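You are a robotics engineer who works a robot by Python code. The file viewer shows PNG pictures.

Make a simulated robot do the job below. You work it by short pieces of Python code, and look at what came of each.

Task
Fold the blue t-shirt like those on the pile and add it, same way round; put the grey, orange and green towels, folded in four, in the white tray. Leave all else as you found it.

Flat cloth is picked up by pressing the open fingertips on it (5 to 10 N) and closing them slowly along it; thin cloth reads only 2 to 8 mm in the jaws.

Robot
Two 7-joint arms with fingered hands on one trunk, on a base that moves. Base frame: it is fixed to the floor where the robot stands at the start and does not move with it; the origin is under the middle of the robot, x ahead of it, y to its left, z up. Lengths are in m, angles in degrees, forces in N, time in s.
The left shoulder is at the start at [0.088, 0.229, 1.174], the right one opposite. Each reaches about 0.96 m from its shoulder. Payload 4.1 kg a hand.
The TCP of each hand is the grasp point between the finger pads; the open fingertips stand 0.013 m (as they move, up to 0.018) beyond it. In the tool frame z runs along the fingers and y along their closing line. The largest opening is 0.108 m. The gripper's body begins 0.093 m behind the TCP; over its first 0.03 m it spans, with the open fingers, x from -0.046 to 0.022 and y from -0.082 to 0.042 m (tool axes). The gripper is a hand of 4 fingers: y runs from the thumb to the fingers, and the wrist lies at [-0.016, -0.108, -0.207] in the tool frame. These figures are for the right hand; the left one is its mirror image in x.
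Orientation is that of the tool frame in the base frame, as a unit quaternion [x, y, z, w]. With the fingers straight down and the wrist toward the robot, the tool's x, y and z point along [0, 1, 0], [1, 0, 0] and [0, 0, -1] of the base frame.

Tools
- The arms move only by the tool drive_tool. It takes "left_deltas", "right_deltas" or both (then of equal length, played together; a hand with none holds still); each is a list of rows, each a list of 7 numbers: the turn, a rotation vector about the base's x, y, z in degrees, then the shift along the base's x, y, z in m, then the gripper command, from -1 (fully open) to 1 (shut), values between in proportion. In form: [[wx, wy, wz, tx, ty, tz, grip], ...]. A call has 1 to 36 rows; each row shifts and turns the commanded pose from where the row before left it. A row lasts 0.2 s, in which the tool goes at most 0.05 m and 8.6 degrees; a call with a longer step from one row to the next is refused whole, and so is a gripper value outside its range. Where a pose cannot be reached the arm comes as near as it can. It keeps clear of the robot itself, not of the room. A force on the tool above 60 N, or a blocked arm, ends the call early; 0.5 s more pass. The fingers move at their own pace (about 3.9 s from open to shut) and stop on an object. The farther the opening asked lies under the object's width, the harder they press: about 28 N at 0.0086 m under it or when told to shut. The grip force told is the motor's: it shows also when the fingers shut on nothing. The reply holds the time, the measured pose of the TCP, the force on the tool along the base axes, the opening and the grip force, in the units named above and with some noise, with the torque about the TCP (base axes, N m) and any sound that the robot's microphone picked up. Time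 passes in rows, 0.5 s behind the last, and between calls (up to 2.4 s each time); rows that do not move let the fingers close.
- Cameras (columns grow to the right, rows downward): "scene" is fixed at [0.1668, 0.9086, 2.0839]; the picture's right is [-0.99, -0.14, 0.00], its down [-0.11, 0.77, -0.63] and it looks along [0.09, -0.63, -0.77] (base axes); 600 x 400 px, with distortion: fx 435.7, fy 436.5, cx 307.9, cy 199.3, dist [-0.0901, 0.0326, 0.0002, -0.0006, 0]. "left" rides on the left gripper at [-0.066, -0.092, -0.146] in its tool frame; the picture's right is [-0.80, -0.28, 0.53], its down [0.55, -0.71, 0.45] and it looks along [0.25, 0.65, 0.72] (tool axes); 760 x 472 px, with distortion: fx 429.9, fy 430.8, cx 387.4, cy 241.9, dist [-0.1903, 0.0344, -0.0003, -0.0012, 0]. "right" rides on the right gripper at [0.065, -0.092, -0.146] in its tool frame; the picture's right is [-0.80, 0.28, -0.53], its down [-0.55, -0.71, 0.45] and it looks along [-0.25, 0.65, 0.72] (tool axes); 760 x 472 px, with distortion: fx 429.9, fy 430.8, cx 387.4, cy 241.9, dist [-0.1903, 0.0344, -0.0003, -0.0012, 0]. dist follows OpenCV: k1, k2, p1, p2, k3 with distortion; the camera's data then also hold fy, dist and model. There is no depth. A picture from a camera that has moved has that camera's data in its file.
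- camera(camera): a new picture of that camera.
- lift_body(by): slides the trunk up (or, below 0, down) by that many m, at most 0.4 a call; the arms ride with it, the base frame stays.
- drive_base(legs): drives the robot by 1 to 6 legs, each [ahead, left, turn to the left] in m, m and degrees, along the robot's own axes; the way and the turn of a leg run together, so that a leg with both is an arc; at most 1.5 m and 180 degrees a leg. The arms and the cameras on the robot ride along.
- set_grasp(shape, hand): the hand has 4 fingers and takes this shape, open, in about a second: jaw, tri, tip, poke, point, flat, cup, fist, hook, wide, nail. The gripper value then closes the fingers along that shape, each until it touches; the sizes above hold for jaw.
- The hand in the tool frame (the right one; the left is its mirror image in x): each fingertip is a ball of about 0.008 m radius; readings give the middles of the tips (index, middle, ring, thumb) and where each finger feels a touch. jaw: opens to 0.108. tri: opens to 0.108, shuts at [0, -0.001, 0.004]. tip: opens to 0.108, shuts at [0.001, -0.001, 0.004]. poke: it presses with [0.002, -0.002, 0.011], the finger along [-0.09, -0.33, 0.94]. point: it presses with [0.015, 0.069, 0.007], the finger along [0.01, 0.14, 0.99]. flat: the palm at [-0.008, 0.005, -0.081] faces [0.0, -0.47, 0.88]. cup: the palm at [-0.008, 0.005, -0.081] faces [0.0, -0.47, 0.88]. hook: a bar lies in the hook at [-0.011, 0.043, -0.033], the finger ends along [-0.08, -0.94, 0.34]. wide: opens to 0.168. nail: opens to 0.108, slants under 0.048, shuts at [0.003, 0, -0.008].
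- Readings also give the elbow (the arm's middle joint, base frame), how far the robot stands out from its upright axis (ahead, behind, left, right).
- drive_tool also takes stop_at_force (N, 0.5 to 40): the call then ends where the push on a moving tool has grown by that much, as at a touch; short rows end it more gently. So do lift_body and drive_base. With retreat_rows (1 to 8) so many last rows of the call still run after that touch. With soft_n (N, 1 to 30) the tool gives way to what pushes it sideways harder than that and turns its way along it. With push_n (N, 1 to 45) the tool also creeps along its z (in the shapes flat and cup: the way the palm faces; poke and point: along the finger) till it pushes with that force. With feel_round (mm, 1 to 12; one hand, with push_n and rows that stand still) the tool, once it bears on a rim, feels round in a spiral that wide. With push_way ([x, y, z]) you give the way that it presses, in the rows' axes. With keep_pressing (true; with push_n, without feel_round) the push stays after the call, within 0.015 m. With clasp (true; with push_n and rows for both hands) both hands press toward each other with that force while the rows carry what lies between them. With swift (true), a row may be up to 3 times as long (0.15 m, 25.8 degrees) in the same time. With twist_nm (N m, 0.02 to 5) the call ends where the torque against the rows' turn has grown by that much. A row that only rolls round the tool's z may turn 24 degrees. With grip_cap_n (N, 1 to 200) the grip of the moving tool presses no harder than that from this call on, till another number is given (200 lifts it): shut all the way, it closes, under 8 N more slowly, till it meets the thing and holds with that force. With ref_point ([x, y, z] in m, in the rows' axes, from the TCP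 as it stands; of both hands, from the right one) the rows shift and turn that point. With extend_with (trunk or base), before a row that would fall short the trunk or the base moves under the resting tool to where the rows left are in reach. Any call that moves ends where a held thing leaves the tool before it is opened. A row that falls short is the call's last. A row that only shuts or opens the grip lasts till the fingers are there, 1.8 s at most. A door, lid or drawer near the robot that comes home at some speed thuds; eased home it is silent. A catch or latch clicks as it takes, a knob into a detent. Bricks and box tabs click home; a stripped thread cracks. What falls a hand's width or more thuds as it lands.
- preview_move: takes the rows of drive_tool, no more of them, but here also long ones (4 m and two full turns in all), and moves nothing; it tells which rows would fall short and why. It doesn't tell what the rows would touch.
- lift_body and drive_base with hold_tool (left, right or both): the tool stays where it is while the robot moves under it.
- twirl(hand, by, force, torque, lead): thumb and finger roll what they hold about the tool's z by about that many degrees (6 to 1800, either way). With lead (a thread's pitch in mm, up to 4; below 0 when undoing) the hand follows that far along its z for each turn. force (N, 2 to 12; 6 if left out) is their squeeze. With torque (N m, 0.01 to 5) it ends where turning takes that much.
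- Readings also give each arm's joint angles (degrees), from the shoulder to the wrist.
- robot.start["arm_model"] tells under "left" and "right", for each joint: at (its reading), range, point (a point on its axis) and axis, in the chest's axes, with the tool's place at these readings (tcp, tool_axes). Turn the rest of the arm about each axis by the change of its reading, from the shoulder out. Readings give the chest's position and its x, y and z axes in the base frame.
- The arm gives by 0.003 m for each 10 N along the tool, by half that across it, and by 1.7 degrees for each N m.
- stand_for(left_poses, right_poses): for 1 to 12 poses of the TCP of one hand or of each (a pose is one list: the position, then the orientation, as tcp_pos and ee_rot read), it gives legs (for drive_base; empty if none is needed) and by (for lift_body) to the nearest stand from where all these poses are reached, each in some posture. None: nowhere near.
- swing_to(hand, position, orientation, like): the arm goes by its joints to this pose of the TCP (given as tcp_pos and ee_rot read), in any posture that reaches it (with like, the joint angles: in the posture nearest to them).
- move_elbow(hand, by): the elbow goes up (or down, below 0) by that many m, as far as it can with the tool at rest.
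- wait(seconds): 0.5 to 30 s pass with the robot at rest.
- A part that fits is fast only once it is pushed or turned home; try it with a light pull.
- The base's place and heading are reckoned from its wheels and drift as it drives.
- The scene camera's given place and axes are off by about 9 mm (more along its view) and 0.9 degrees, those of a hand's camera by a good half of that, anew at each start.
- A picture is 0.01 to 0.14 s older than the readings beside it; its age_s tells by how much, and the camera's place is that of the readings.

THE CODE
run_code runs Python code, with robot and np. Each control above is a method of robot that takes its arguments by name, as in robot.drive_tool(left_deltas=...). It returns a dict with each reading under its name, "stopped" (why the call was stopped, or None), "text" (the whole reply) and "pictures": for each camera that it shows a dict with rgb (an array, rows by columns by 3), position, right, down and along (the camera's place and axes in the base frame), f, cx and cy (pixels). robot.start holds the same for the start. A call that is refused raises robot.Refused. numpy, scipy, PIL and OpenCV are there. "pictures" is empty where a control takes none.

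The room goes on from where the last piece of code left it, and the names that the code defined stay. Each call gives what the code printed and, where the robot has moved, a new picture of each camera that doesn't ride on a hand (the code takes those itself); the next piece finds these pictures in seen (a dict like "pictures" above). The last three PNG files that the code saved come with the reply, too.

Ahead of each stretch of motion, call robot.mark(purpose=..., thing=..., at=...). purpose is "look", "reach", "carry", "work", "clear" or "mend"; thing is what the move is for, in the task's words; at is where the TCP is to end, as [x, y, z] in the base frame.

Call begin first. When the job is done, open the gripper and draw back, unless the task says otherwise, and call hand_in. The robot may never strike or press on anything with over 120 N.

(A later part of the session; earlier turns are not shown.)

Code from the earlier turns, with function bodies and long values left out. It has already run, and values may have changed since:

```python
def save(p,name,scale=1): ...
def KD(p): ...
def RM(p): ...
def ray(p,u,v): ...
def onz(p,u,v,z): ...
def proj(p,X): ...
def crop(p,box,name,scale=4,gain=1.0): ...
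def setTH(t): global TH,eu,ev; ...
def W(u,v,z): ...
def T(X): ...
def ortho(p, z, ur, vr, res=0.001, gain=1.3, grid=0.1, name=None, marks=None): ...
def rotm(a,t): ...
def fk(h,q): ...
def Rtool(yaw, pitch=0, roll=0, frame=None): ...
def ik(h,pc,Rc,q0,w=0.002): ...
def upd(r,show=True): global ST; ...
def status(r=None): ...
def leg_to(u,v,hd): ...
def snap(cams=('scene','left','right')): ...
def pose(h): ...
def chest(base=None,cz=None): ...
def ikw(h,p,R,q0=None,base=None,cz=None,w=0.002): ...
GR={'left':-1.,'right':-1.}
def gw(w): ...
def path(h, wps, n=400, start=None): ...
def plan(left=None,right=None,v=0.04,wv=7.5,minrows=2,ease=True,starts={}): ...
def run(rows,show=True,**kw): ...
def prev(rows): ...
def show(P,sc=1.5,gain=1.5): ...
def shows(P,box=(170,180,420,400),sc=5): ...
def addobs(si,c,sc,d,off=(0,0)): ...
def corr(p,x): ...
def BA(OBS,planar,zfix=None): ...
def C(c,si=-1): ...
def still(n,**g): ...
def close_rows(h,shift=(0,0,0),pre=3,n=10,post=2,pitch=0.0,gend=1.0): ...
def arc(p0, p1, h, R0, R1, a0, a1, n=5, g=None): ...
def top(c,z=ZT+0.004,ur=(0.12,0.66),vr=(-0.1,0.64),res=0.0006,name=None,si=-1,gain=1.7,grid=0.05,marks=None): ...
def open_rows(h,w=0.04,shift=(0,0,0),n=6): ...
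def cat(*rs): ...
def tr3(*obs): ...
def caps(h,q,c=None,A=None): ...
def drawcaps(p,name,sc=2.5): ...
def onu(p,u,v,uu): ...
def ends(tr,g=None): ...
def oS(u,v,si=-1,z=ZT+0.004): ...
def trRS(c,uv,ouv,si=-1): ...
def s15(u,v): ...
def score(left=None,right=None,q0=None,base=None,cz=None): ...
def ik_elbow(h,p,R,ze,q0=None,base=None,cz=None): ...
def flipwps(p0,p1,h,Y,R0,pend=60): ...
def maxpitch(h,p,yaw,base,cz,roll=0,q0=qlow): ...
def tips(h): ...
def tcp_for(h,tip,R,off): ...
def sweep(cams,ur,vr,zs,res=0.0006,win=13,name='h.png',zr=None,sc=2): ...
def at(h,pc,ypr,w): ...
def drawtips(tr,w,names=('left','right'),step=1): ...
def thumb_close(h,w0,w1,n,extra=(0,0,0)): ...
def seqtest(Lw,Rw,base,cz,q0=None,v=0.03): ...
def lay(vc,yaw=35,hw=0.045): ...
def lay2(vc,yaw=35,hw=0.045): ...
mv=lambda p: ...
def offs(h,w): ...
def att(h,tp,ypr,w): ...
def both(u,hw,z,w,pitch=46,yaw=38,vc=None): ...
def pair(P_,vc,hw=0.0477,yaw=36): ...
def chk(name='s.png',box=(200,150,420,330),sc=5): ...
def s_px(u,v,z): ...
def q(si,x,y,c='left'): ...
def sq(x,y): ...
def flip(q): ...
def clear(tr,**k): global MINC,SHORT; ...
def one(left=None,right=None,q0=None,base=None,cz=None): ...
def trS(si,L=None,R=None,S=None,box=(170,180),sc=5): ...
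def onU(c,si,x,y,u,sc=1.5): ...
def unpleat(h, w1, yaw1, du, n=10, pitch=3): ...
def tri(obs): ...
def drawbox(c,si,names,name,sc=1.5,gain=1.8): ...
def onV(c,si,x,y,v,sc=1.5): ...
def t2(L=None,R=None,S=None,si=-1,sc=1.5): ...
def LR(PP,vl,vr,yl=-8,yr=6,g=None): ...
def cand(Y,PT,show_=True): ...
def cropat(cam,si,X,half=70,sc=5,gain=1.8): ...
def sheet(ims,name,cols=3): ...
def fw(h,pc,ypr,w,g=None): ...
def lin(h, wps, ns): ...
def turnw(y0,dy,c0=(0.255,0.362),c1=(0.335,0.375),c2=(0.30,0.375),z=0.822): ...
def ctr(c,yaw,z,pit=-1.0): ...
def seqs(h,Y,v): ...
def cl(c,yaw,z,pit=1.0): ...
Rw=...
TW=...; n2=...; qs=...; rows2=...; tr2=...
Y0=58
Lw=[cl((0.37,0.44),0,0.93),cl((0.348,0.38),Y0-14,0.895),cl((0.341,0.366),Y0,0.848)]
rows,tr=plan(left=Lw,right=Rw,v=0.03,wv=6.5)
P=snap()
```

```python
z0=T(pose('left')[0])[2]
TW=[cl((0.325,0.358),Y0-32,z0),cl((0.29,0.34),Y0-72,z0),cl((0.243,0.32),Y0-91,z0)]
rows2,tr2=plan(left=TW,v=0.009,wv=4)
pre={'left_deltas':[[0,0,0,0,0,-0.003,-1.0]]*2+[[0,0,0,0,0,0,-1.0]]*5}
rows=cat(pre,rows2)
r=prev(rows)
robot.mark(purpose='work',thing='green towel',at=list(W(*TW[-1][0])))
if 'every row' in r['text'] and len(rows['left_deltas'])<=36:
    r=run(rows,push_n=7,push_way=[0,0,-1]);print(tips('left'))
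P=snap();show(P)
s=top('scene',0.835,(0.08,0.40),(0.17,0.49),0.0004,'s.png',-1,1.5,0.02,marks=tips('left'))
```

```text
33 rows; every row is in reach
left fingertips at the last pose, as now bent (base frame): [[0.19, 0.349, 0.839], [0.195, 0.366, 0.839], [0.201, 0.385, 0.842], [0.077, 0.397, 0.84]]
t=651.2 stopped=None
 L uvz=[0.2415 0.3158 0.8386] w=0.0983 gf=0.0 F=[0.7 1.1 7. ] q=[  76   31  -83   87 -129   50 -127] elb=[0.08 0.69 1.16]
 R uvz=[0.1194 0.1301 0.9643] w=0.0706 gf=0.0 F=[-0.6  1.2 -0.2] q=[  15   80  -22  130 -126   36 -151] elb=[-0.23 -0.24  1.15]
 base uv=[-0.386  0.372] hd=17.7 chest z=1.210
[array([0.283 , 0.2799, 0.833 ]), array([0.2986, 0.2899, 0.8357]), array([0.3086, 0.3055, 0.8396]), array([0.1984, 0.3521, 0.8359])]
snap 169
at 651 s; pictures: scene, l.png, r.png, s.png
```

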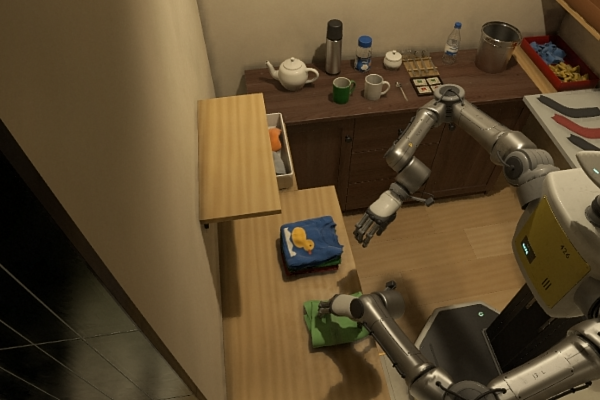

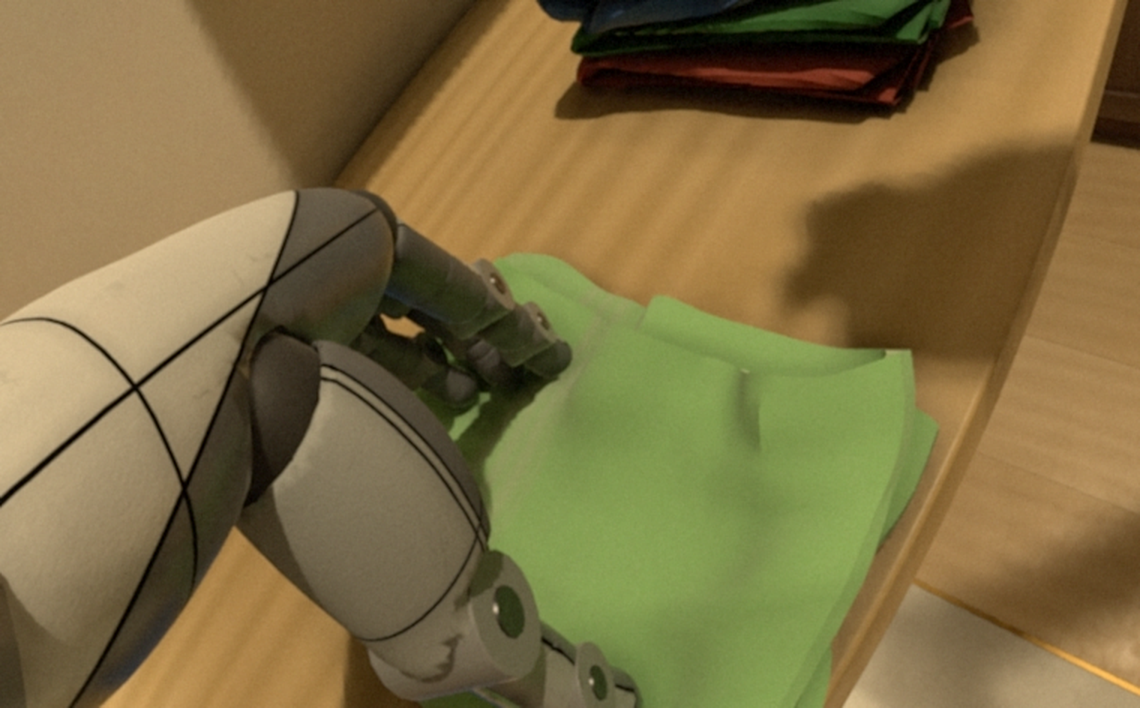

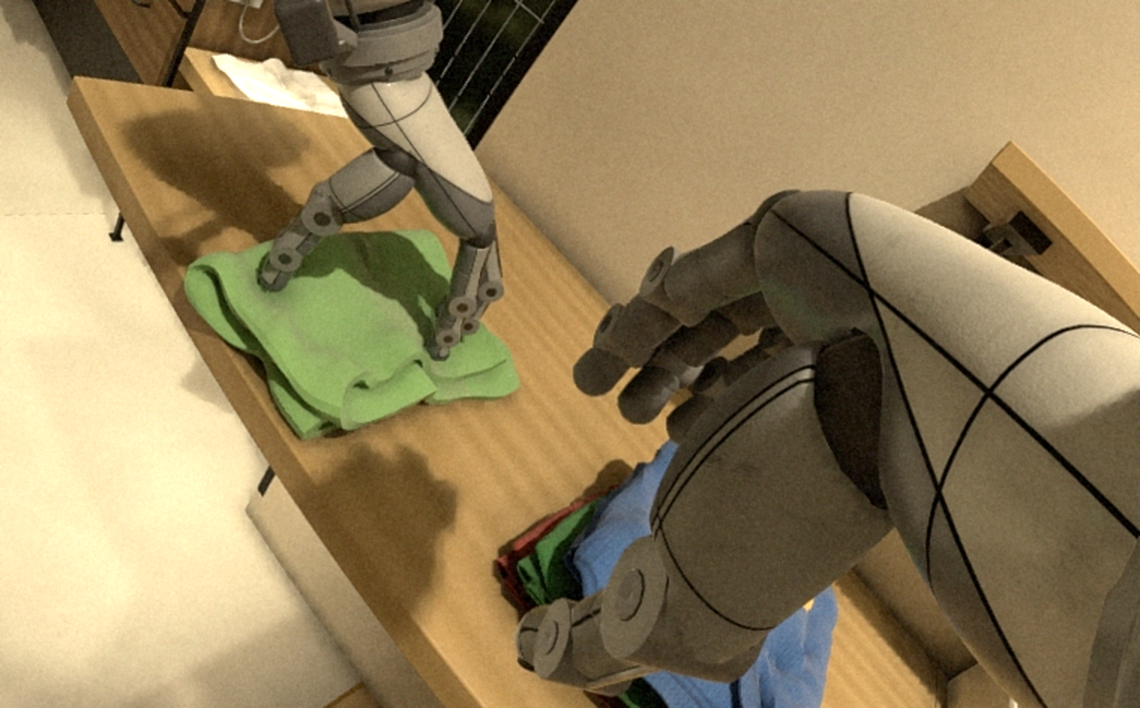

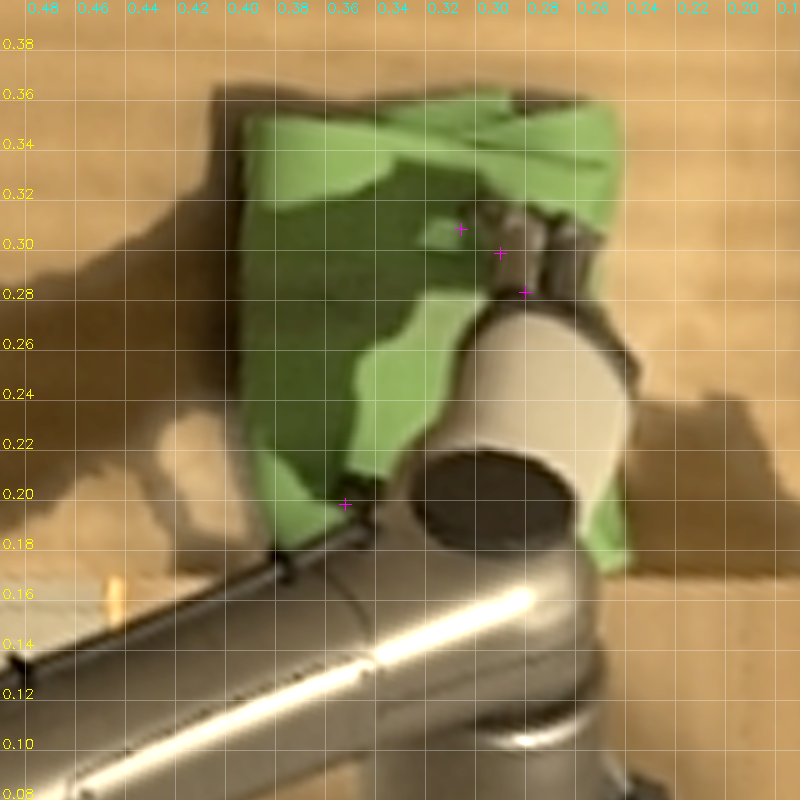

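```python
crop(P['right'],(110,130,360,310),'a.png',4.5,1.7)
b=top('left',0.832,(0.12,0.40),(0.20,0.44),0.0003,'b.png',-1,1.9,0.02)
print(t2(L=(938,425),R=(303,436)),t2(L=(909,350),R=(345,428)))
for px in((190,305),(225,345),(265,385),(303,439),(186,280)): print(px,T(onz(C('right'),px[0]/1.5,px[1]/1.5,0.815)))
```

```text
(array([0.165, 0.253, 0.819]), [0.0009, 0.0009]) (array([0.177, 0.242, 0.835]), [0.0, 0.0])
(190, 305) [0.1505 0.3538 0.815 ]
(225, 345) [0.1569 0.3221 0.815 ]
(265, 385) [0.1652 0.2911 0.815 ]
(303, 439) [0.1665 0.2534 0.815 ]
(186, 280) [0.1568 0.3736 0.815 ]
at 651 s; pictures: a.png, b.png
```

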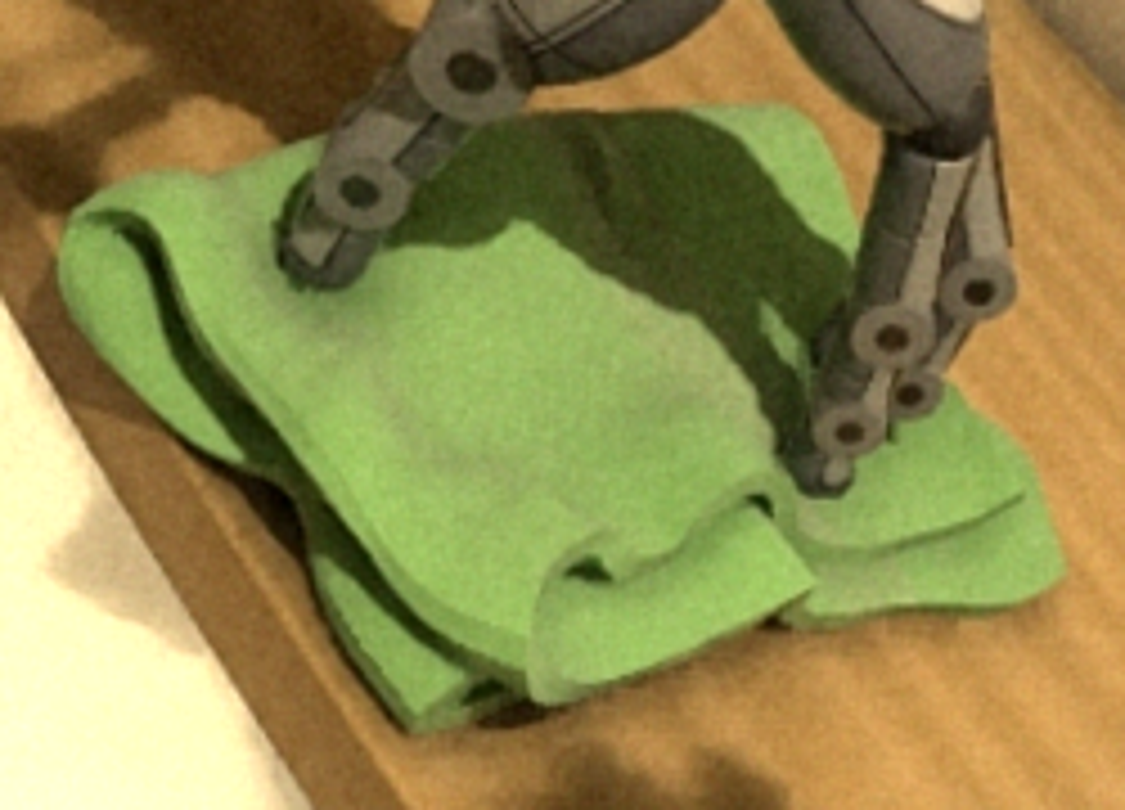

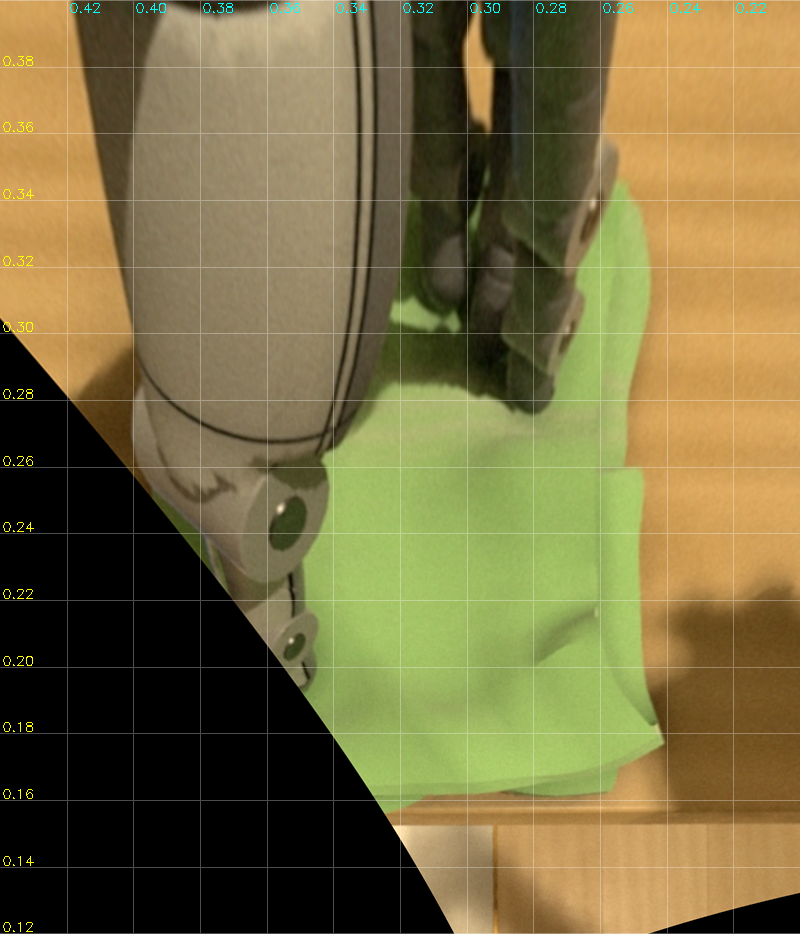

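```python
pl=T(pose('left')[0]);RLc=pose('left')[1]
YR=(33,39,0)
Lw=[(pl+[0,0.002,0.04],RLc,-1.0),((0.19,0.47,0.96),Rtool(-28,8,0),gw(0.09)),((0.12,0.58,1.02),Rtool(-22,12,0),gw(0.08)),((0.10,0.59,1.03),Rtool(-20,12,0),gw(0.08))]
Rw=[fw('right',(0.165,0.165,0.975),(32,24,0),0.074),fw('right',(0.19,0.25,0.945),(33,32,0),0.078),fw('right',(0.204,0.318,0.895),(33,38,0),0.078),fw('right',(0.205,0.323,0.848),YR,0.078)]
rows,tr=plan(left=Lw,right=Rw,v=0.028,wv=3.0)
qs=clear(tr);r=prev(rows)
p_,R_=tr['right'];g=[GR['right']]+[x[6] for x in rows['right_deltas']]
print(np.array([T(p_[i]+R_[i]@offs('right',0.054*(1-g[i]))[3]) for i in range(len(p_))])[::2].round(3).tolist())
robot.mark(purpose='reach',thing='green towel',at=list(W(*Rw[-1][0])))
if 'every row' in r['text'] and MINC>0.025:
    r=run(rows);print(tips('right'))
    P=snap();show(P)
    s=top('scene',0.835,(0.08,0.40),(0.17,0.49),0.0004,'s.png',-1,1.5,0.02,marks=tips('right'))
```

```text
n 18 short {} {('right', 'table'): ((0.048), 'palm', 17)} {'left': array([  77.,   90.,  -74.,  140., -127.,   51., -114.]), 'right': array([  10.,   37.,  -31.,  114., -163.,   26., -160.])}
17 rows; every row is in reach
left fingertips at the last pose, as now bent (base frame): [[-0.031, 0.582, 1.032], [-0.023, 0.6, 1.035], [-0.023, 0.618, 1.039], [-0.138, 0.602, 1.013]]
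right fingertips at the last pose, as now bent (base frame): [[0.088, 0.373, 0.845], [0.103, 0.361, 0.846], [0.116, 0.348, 0.849], [0.057, 0.312, 0.792]]
[[0.088, 0.107, 0.946], [0.096, 0.115, 0.942], [0.105, 0.14, 0.93], [0.113, 0.165, 0.918], [0.121, 0.19, 0.905], [0.129, 0.216, 0.889], [0.136, 0.243, 0.871], [0.143, 0.27, 0.848], [0.146, 0.279, 0.802]]
t=658.2 stopped=None
 L uvz=[0.0989 0.5904 1.0264] w=0.0801 gf=0.0 F=[-1.7  0.1 -1.9] q=[  76   90  -73  140 -128   51 -113] elb=[-0.15  0.96  1.31]
 R uvz=[0.1725 0.3016 0.8223] w=0.0797 gf=0.0 F=[-1.3  1.8  1.7] q=[  10   38  -31  115 -164   25 -158] elb=[-0.22 -0.08  0.91]
 base uv=[-0.386  0.372] hd=17.7 chest z=1.211
[array([0.2009, 0.3302, 0.8475]), array([0.2101, 0.3134, 0.8485]), array([0.2182, 0.2985, 0.8521]), array([0.1466, 0.2788, 0.7908])]
snap 170
at 658 s; pictures: scene, l.png, r.png, s.png
```

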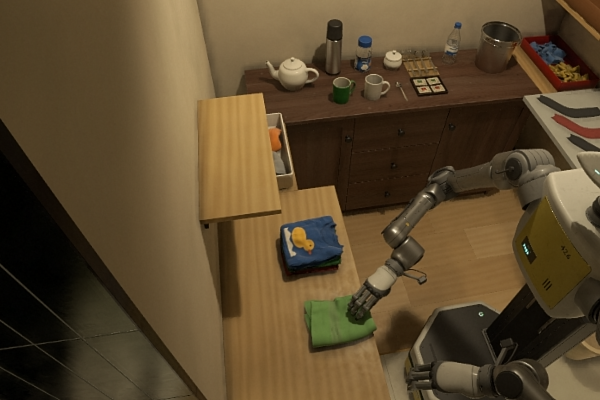

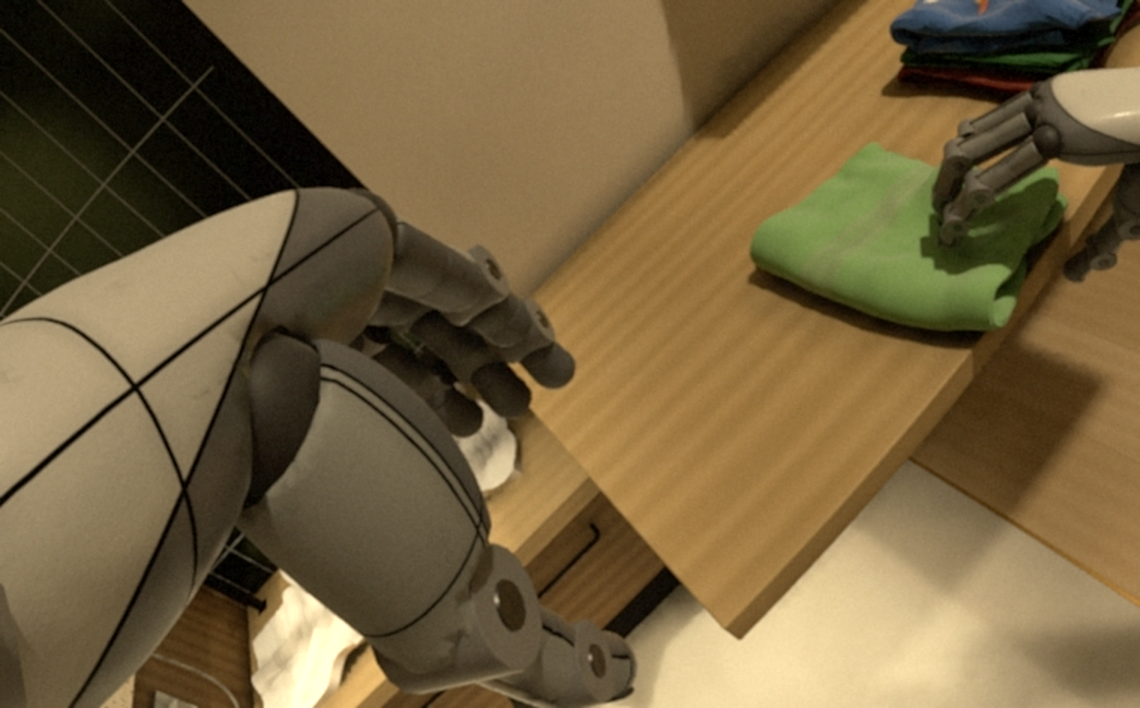

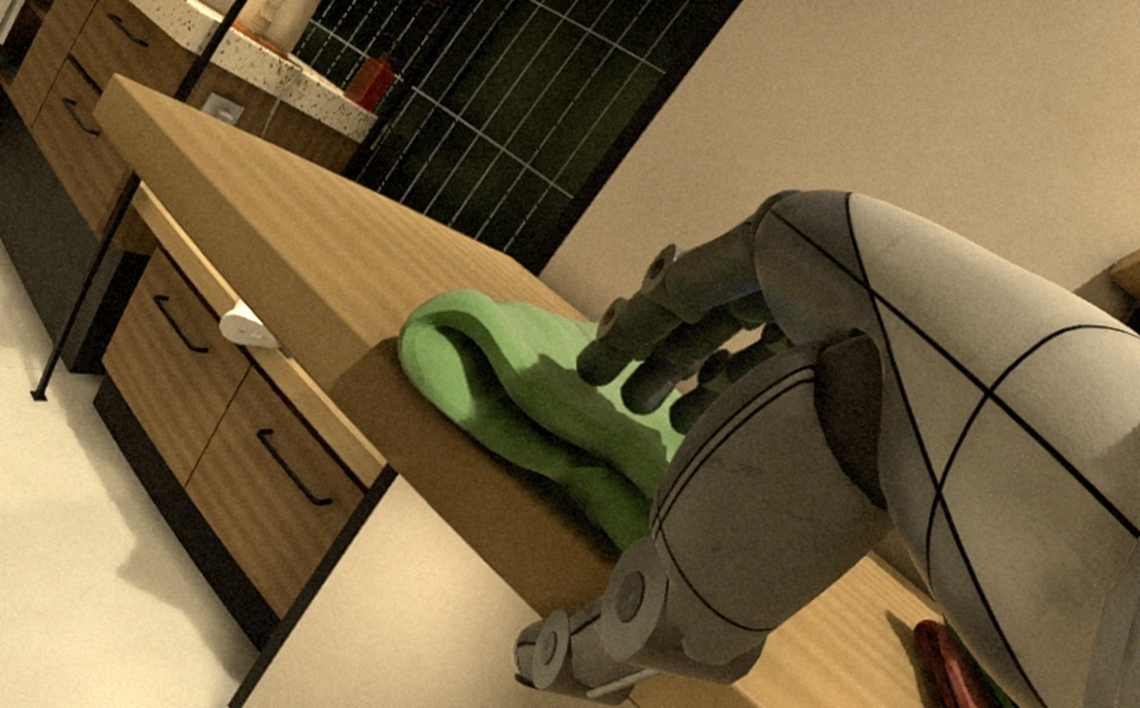

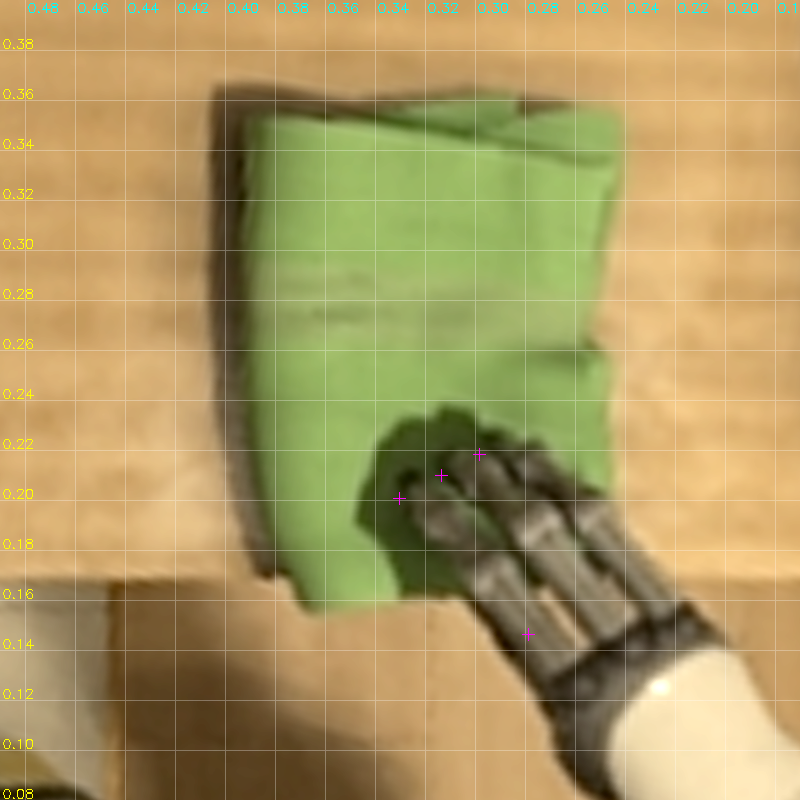

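```python
Rw=[fw('right',(0.205,0.321,0.8305),YR,0.078),fw('right',(0.177,0.321,0.8305),YR,0.044)]
rows,tr=lin('right',Rw,[5,8])
r=prev(rows)
robot.mark(purpose='reach',thing='green towel',at=list(W(*Rw[-1][0])))
if 'every row' in r['text']:
    r=run(rows);print(tips('right'))
P=snap();show(P)
s=top('scene',0.835,(0.08,0.40),(0.17,0.49),0.0004,'s.png',-1,1.5,0.02,marks=tips('right'))
```

```text
13 rows; every row is in reach
right fingertips at the last pose, as now bent (base frame): [[0.073, 0.376, 0.839], [0.087, 0.363, 0.84], [0.1, 0.35, 0.844], [0.037, 0.311, 0.783]]
t=661.3 stopped=None
 L uvz=[0.0987 0.5907 1.0264] w=0.0801 gf=0.0 F=[-1.   0.7 -1.7] q=[  76   90  -73  140 -128   51 -113] elb=[-0.15  0.96  1.31]
 R uvz=[0.156  0.3073 0.8161] w=0.0511 gf=0.0 F=[3.6 0.3 5.4] q=[   6   36  -30  116 -164   25 -161] elb=[-0.24 -0.07  0.9 ]
 base uv=[-0.386  0.372] hd=17.7 chest z=1.211
[array([0.1759, 0.3307, 0.8351]), array([0.1866, 0.3159, 0.8344]), array([0.1923, 0.298 , 0.8354]), array([0.1393, 0.2934, 0.7935])]
snap 171
at 661 s; pictures: scene, l.png, r.png, s.png
```

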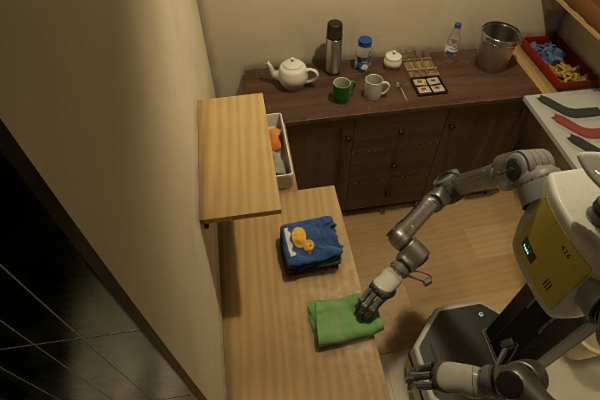

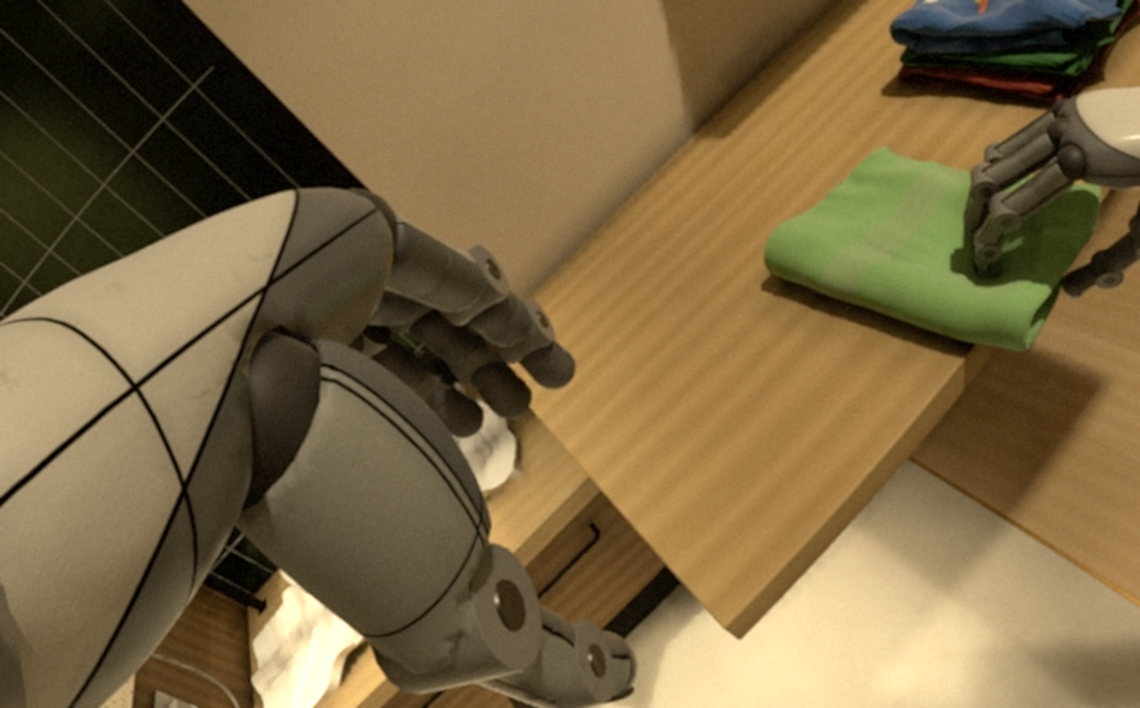

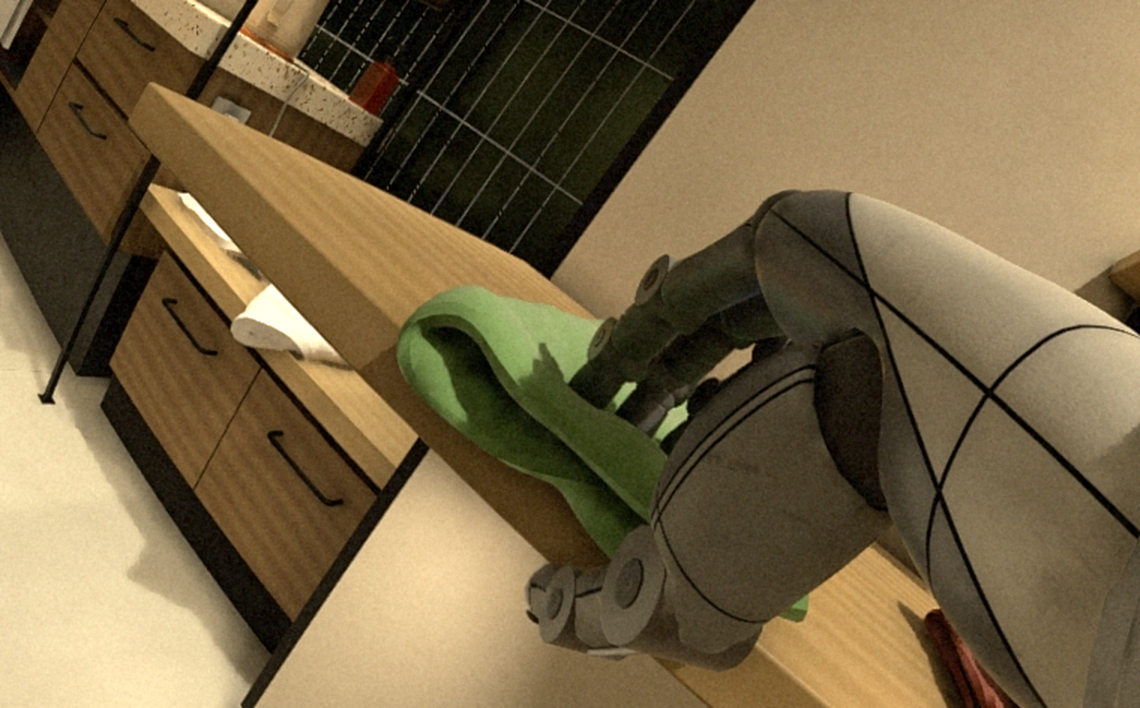

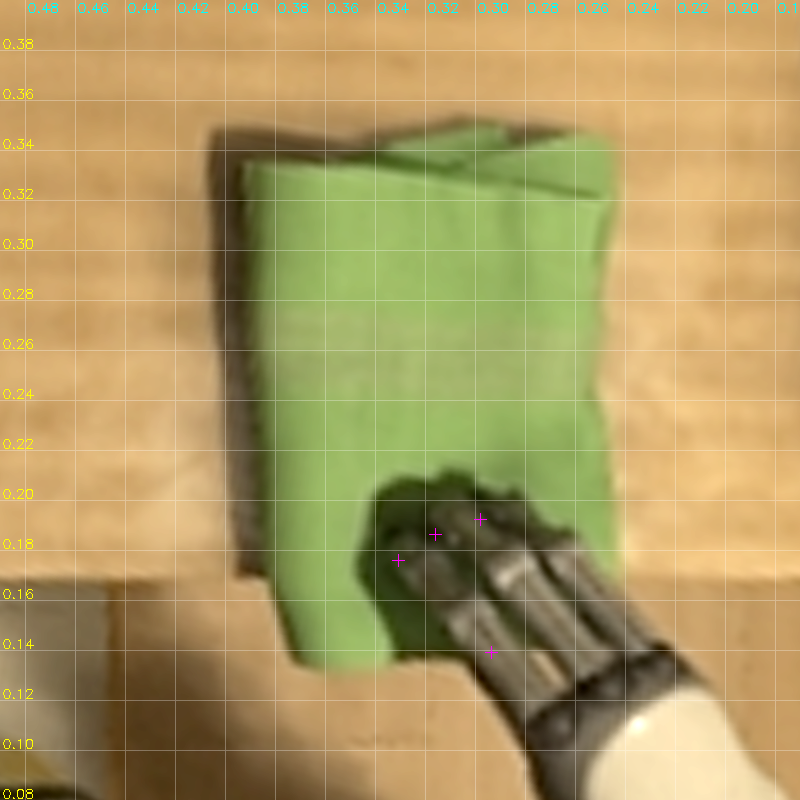

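```python
Rw=[fw('right',(0.169,0.321,0.8345),YR,0.036),fw('right',(0.162,0.321,0.836),YR,0.024),fw('right',(0.160,0.321,0.840),YR,0.014,1.0)]
rows,tr=lin('right',Rw,[4,3,3]);rows=cat(rows,still(3,right=1.0))
r=prev(rows)
robot.mark(purpose='reach',thing='green towel',at=list(W(*Rw[-1][0])))
if 'every row' in r['text']:
    r=run(rows,grip_cap_n=14);print(tips('right'))
P=snap();show(P)
crop(P['left'],(600,60,760,260),'s.png',5,1.8)
```

```text
13 rows; every row is in reach
right fingertips at the last pose, as now bent (base frame): [[0.056, 0.369, 0.848], [0.07, 0.358, 0.849], [0.081, 0.344, 0.851], [0.038, 0.335, 0.822]]
t=665.4 stopped=None
 L uvz=[0.0987 0.5907 1.0264] w=0.0801 gf=0.2 F=[-1.1  0.7 -1.9] q=[  76   90  -73  140 -128   51 -113] elb=[-0.15  0.96  1.31]
 R uvz=[0.1478 0.3141 0.8328] w=0.0205 gf=13.7 F=[-0.1 -0.3  0.8] q=[   6   35  -29  120 -164   29 -161] elb=[-0.24 -0.07  0.89]
 base uv=[-0.386  0.372] hd=17.7 chest z=1.211
[array([0.157 , 0.3307, 0.8415]), array([0.1678, 0.3146, 0.8416]), array([0.1748, 0.2977, 0.842 ]), array([0.1431, 0.3132, 0.8286])]
snap 172
at 665 s; pictures: scene, l.png, r.png, s.png
```

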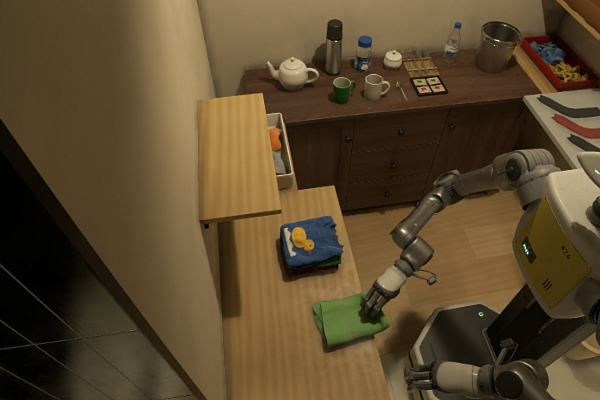

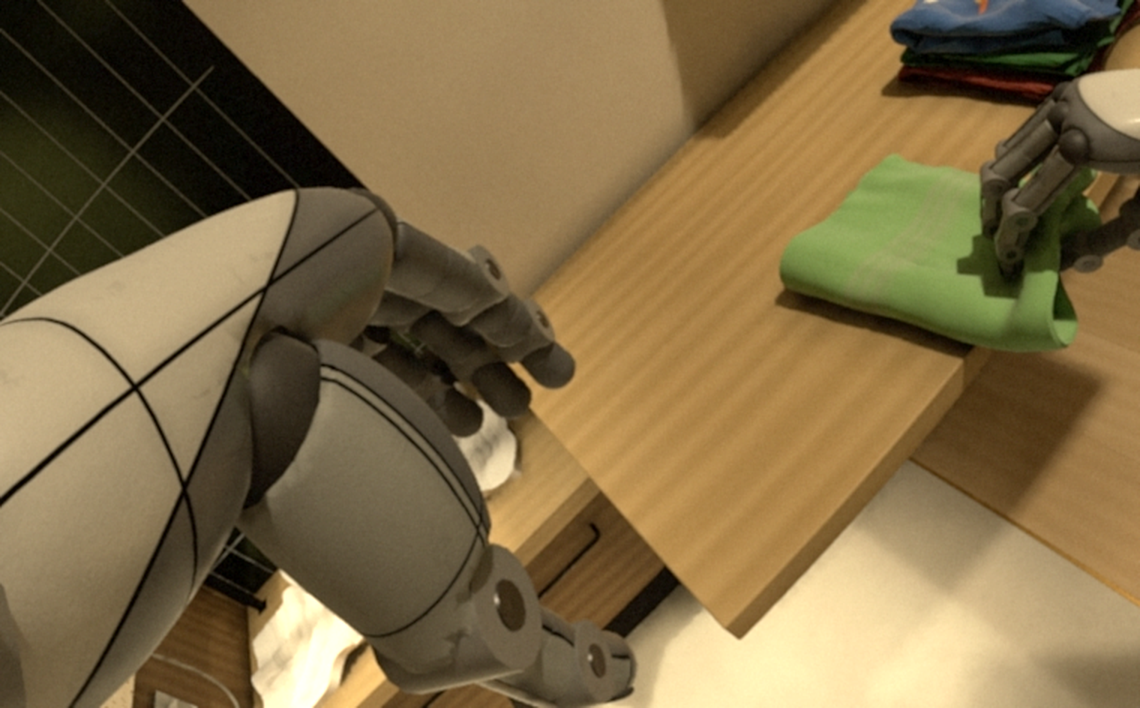

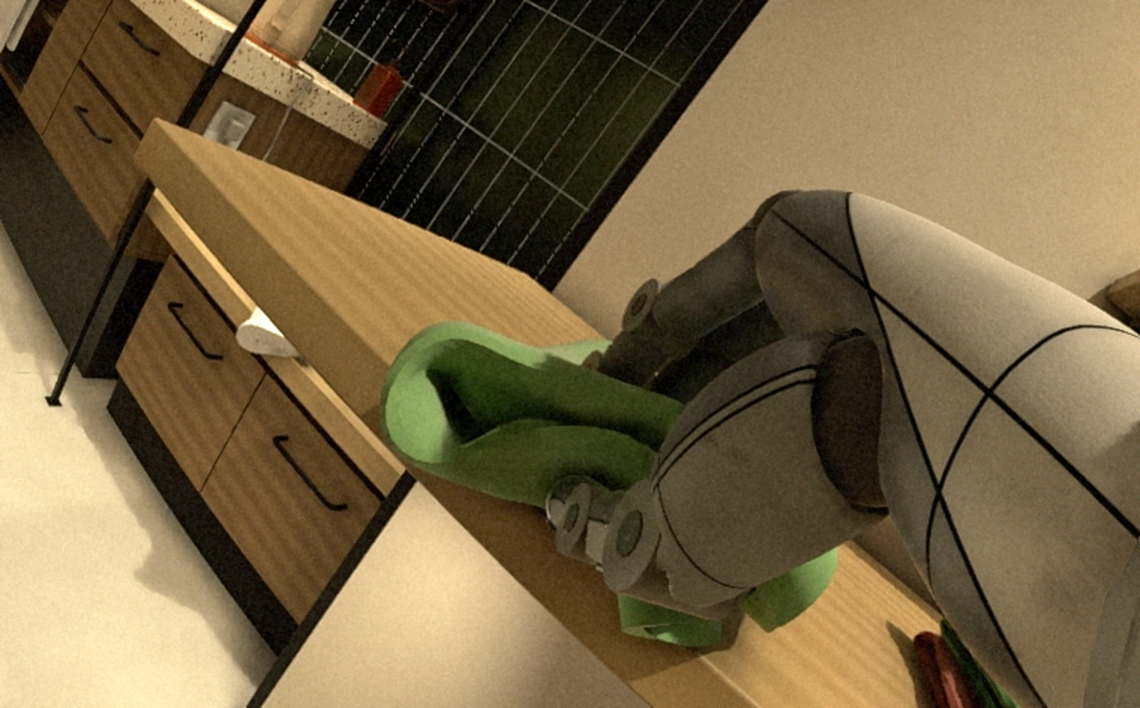

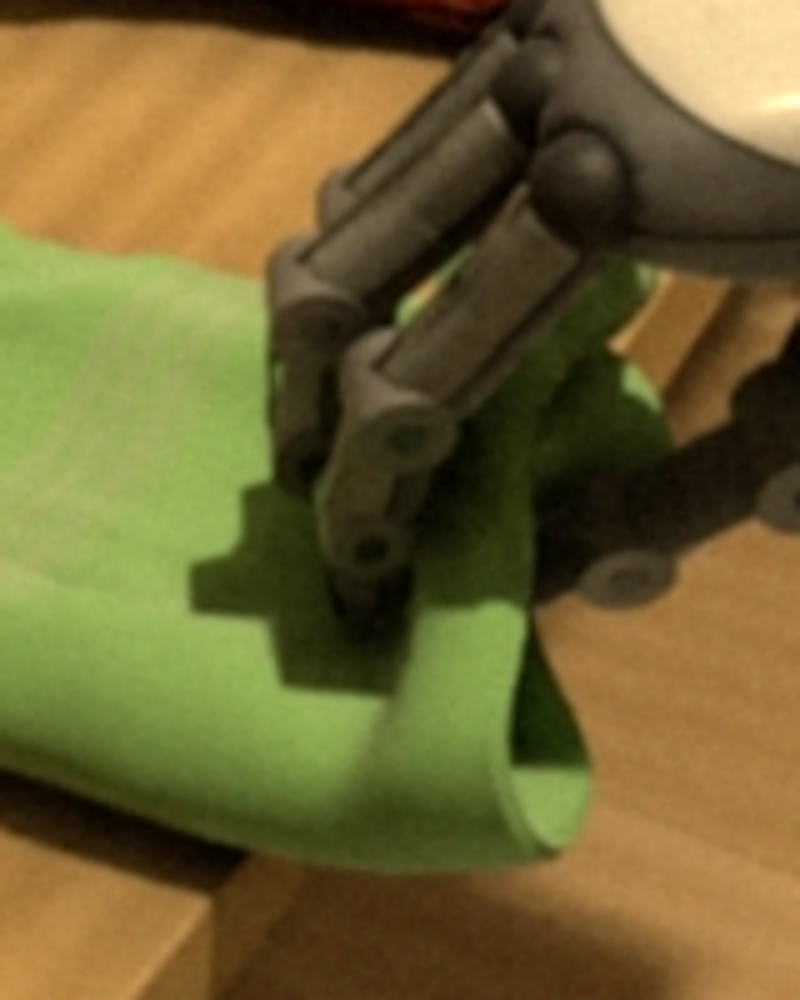

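```python
Rw=[((0.16,0.314,0.875),Rtool(32,37,0),1.0),((0.205,0.312,0.96),Rtool(27,33,0),1.0),((0.225,0.305,1.05),Rtool(18,29,0),1.0),((0.20,0.28,1.13),Rtool(10,26,0),1.0)]
rows,tr=plan(right=Rw,v=0.018,wv=2.5)
qs=clear(tr);r=prev(rows)
robot.mark(purpose='carry',thing='green towel',at=list(W(*Rw[-1][0])))
if 'every row' in r['text'] and MINC>0.025:
    r=run(rows);print(tips('right'))
P=snap();show(P);shows(P,(300,200,460,400),5)
```

```text
n 21 short {} {} {'right': array([  48.,   27.,  -10.,  132., -157.,  107., -148.])}
20 rows; every row is in reach
right fingertips at the last pose, as now bent (base frame): [[0.117, 0.343, 1.134], [0.127, 0.327, 1.134], [0.132, 0.309, 1.136], [0.1, 0.326, 1.127]]
t=669.9 stopped=None
 L uvz=[0.0989 0.5908 1.026 ] w=0.0801 gf=0.0 F=[-0.6  0.2 -2.3] q=[  76   90  -73  140 -128   51 -113] elb=[-0.15  0.96  1.31]
 R uvz=[0.2    0.2798 1.1302] w=0.0169 gf=13.7 F=[ 1.2 -1.3 -1.4] q=[  58   44  -25  131 -146   99 -127] elb=[ 0.01 -0.07  1.12]
 base uv=[-0.386  0.372] hd=17.7 chest z=1.211
[array([0.2139, 0.2906, 1.1339]), array([0.2184, 0.2728, 1.1348]), array([0.2171, 0.2535, 1.1359]), array([0.1939, 0.2795, 1.1259])]
snap 173
at 670 s; pictures: scene, l.png, r.png, s.png
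```

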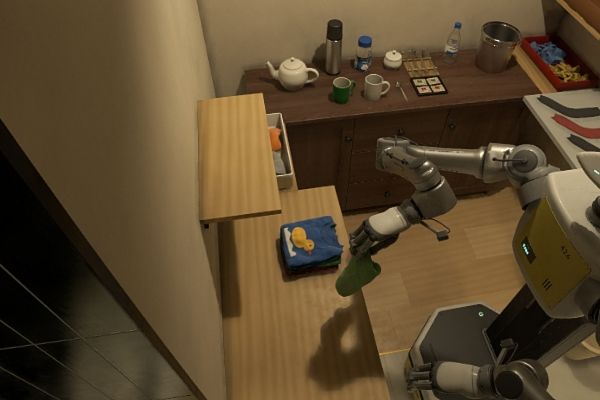

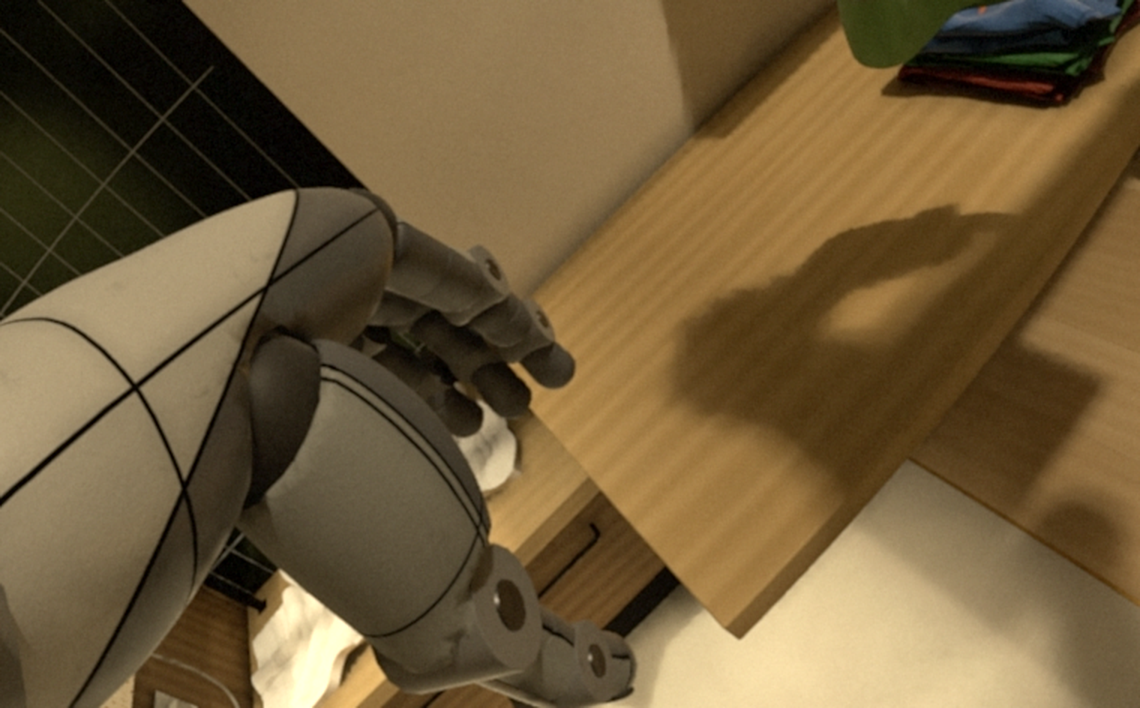

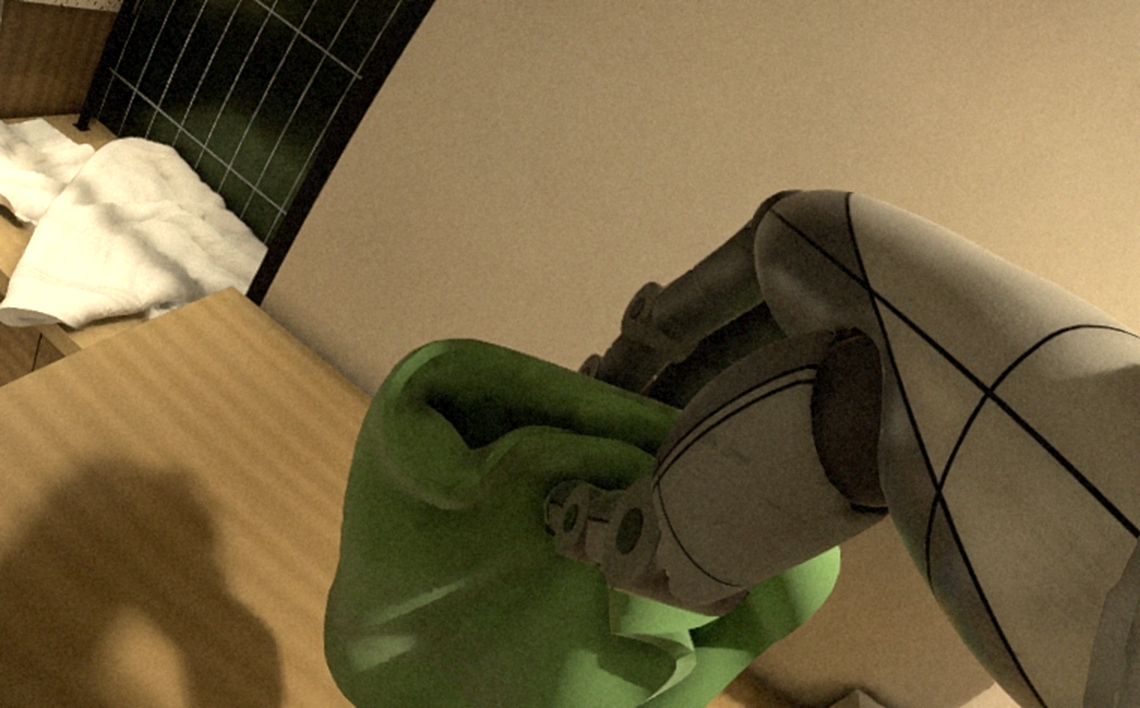

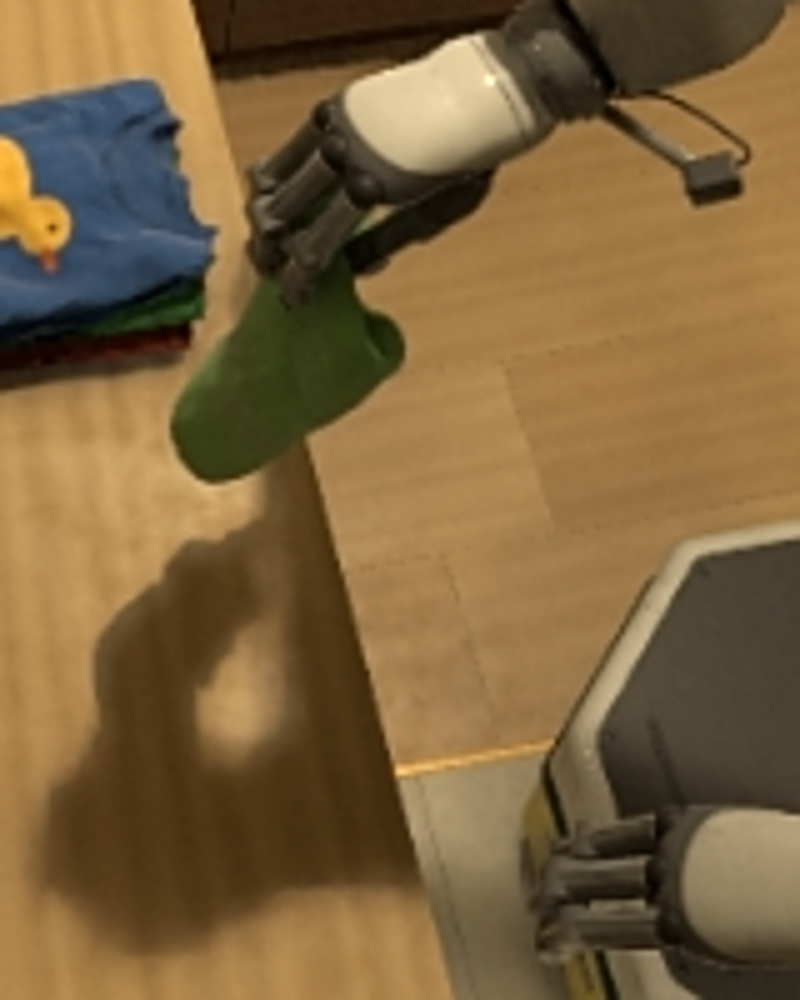

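```python
leg=leg_to(-0.30,-0.05,17.6);print(leg)
robot.mark(purpose='carry',thing='green towel',at=list(W(0.286,-0.142,1.13)))
r=robot.drive_base(legs=[leg]);upd(r)
P=snap();show(P);shows(P,(220,90,380,260),5)
```

```text
[0.08548508099835103, -0.42216245157948895, -0.09999999999999787]
t=673.5 stopped=None
 L uvz=[0.1783 0.1687 1.0259] w=0.0801 gf=0.1 F=[-0.4 -0.4  0.2] q=[  76   90  -73  140 -128   51 -113] elb=[-0.07  0.53  1.31]
 R uvz=[ 0.2786 -0.1421  1.1296] w=0.0173 gf=14.0 F=[ 0.   0.5 -0.4] q=[  58   44  -25  131 -146   99 -127] elb=[ 0.09 -0.49  1.12]
 base uv=[-0.303 -0.051] hd=17.5 chest z=1.211
snap 174
at 674 s; pictures: scene, l.png, r.png, s.png
```

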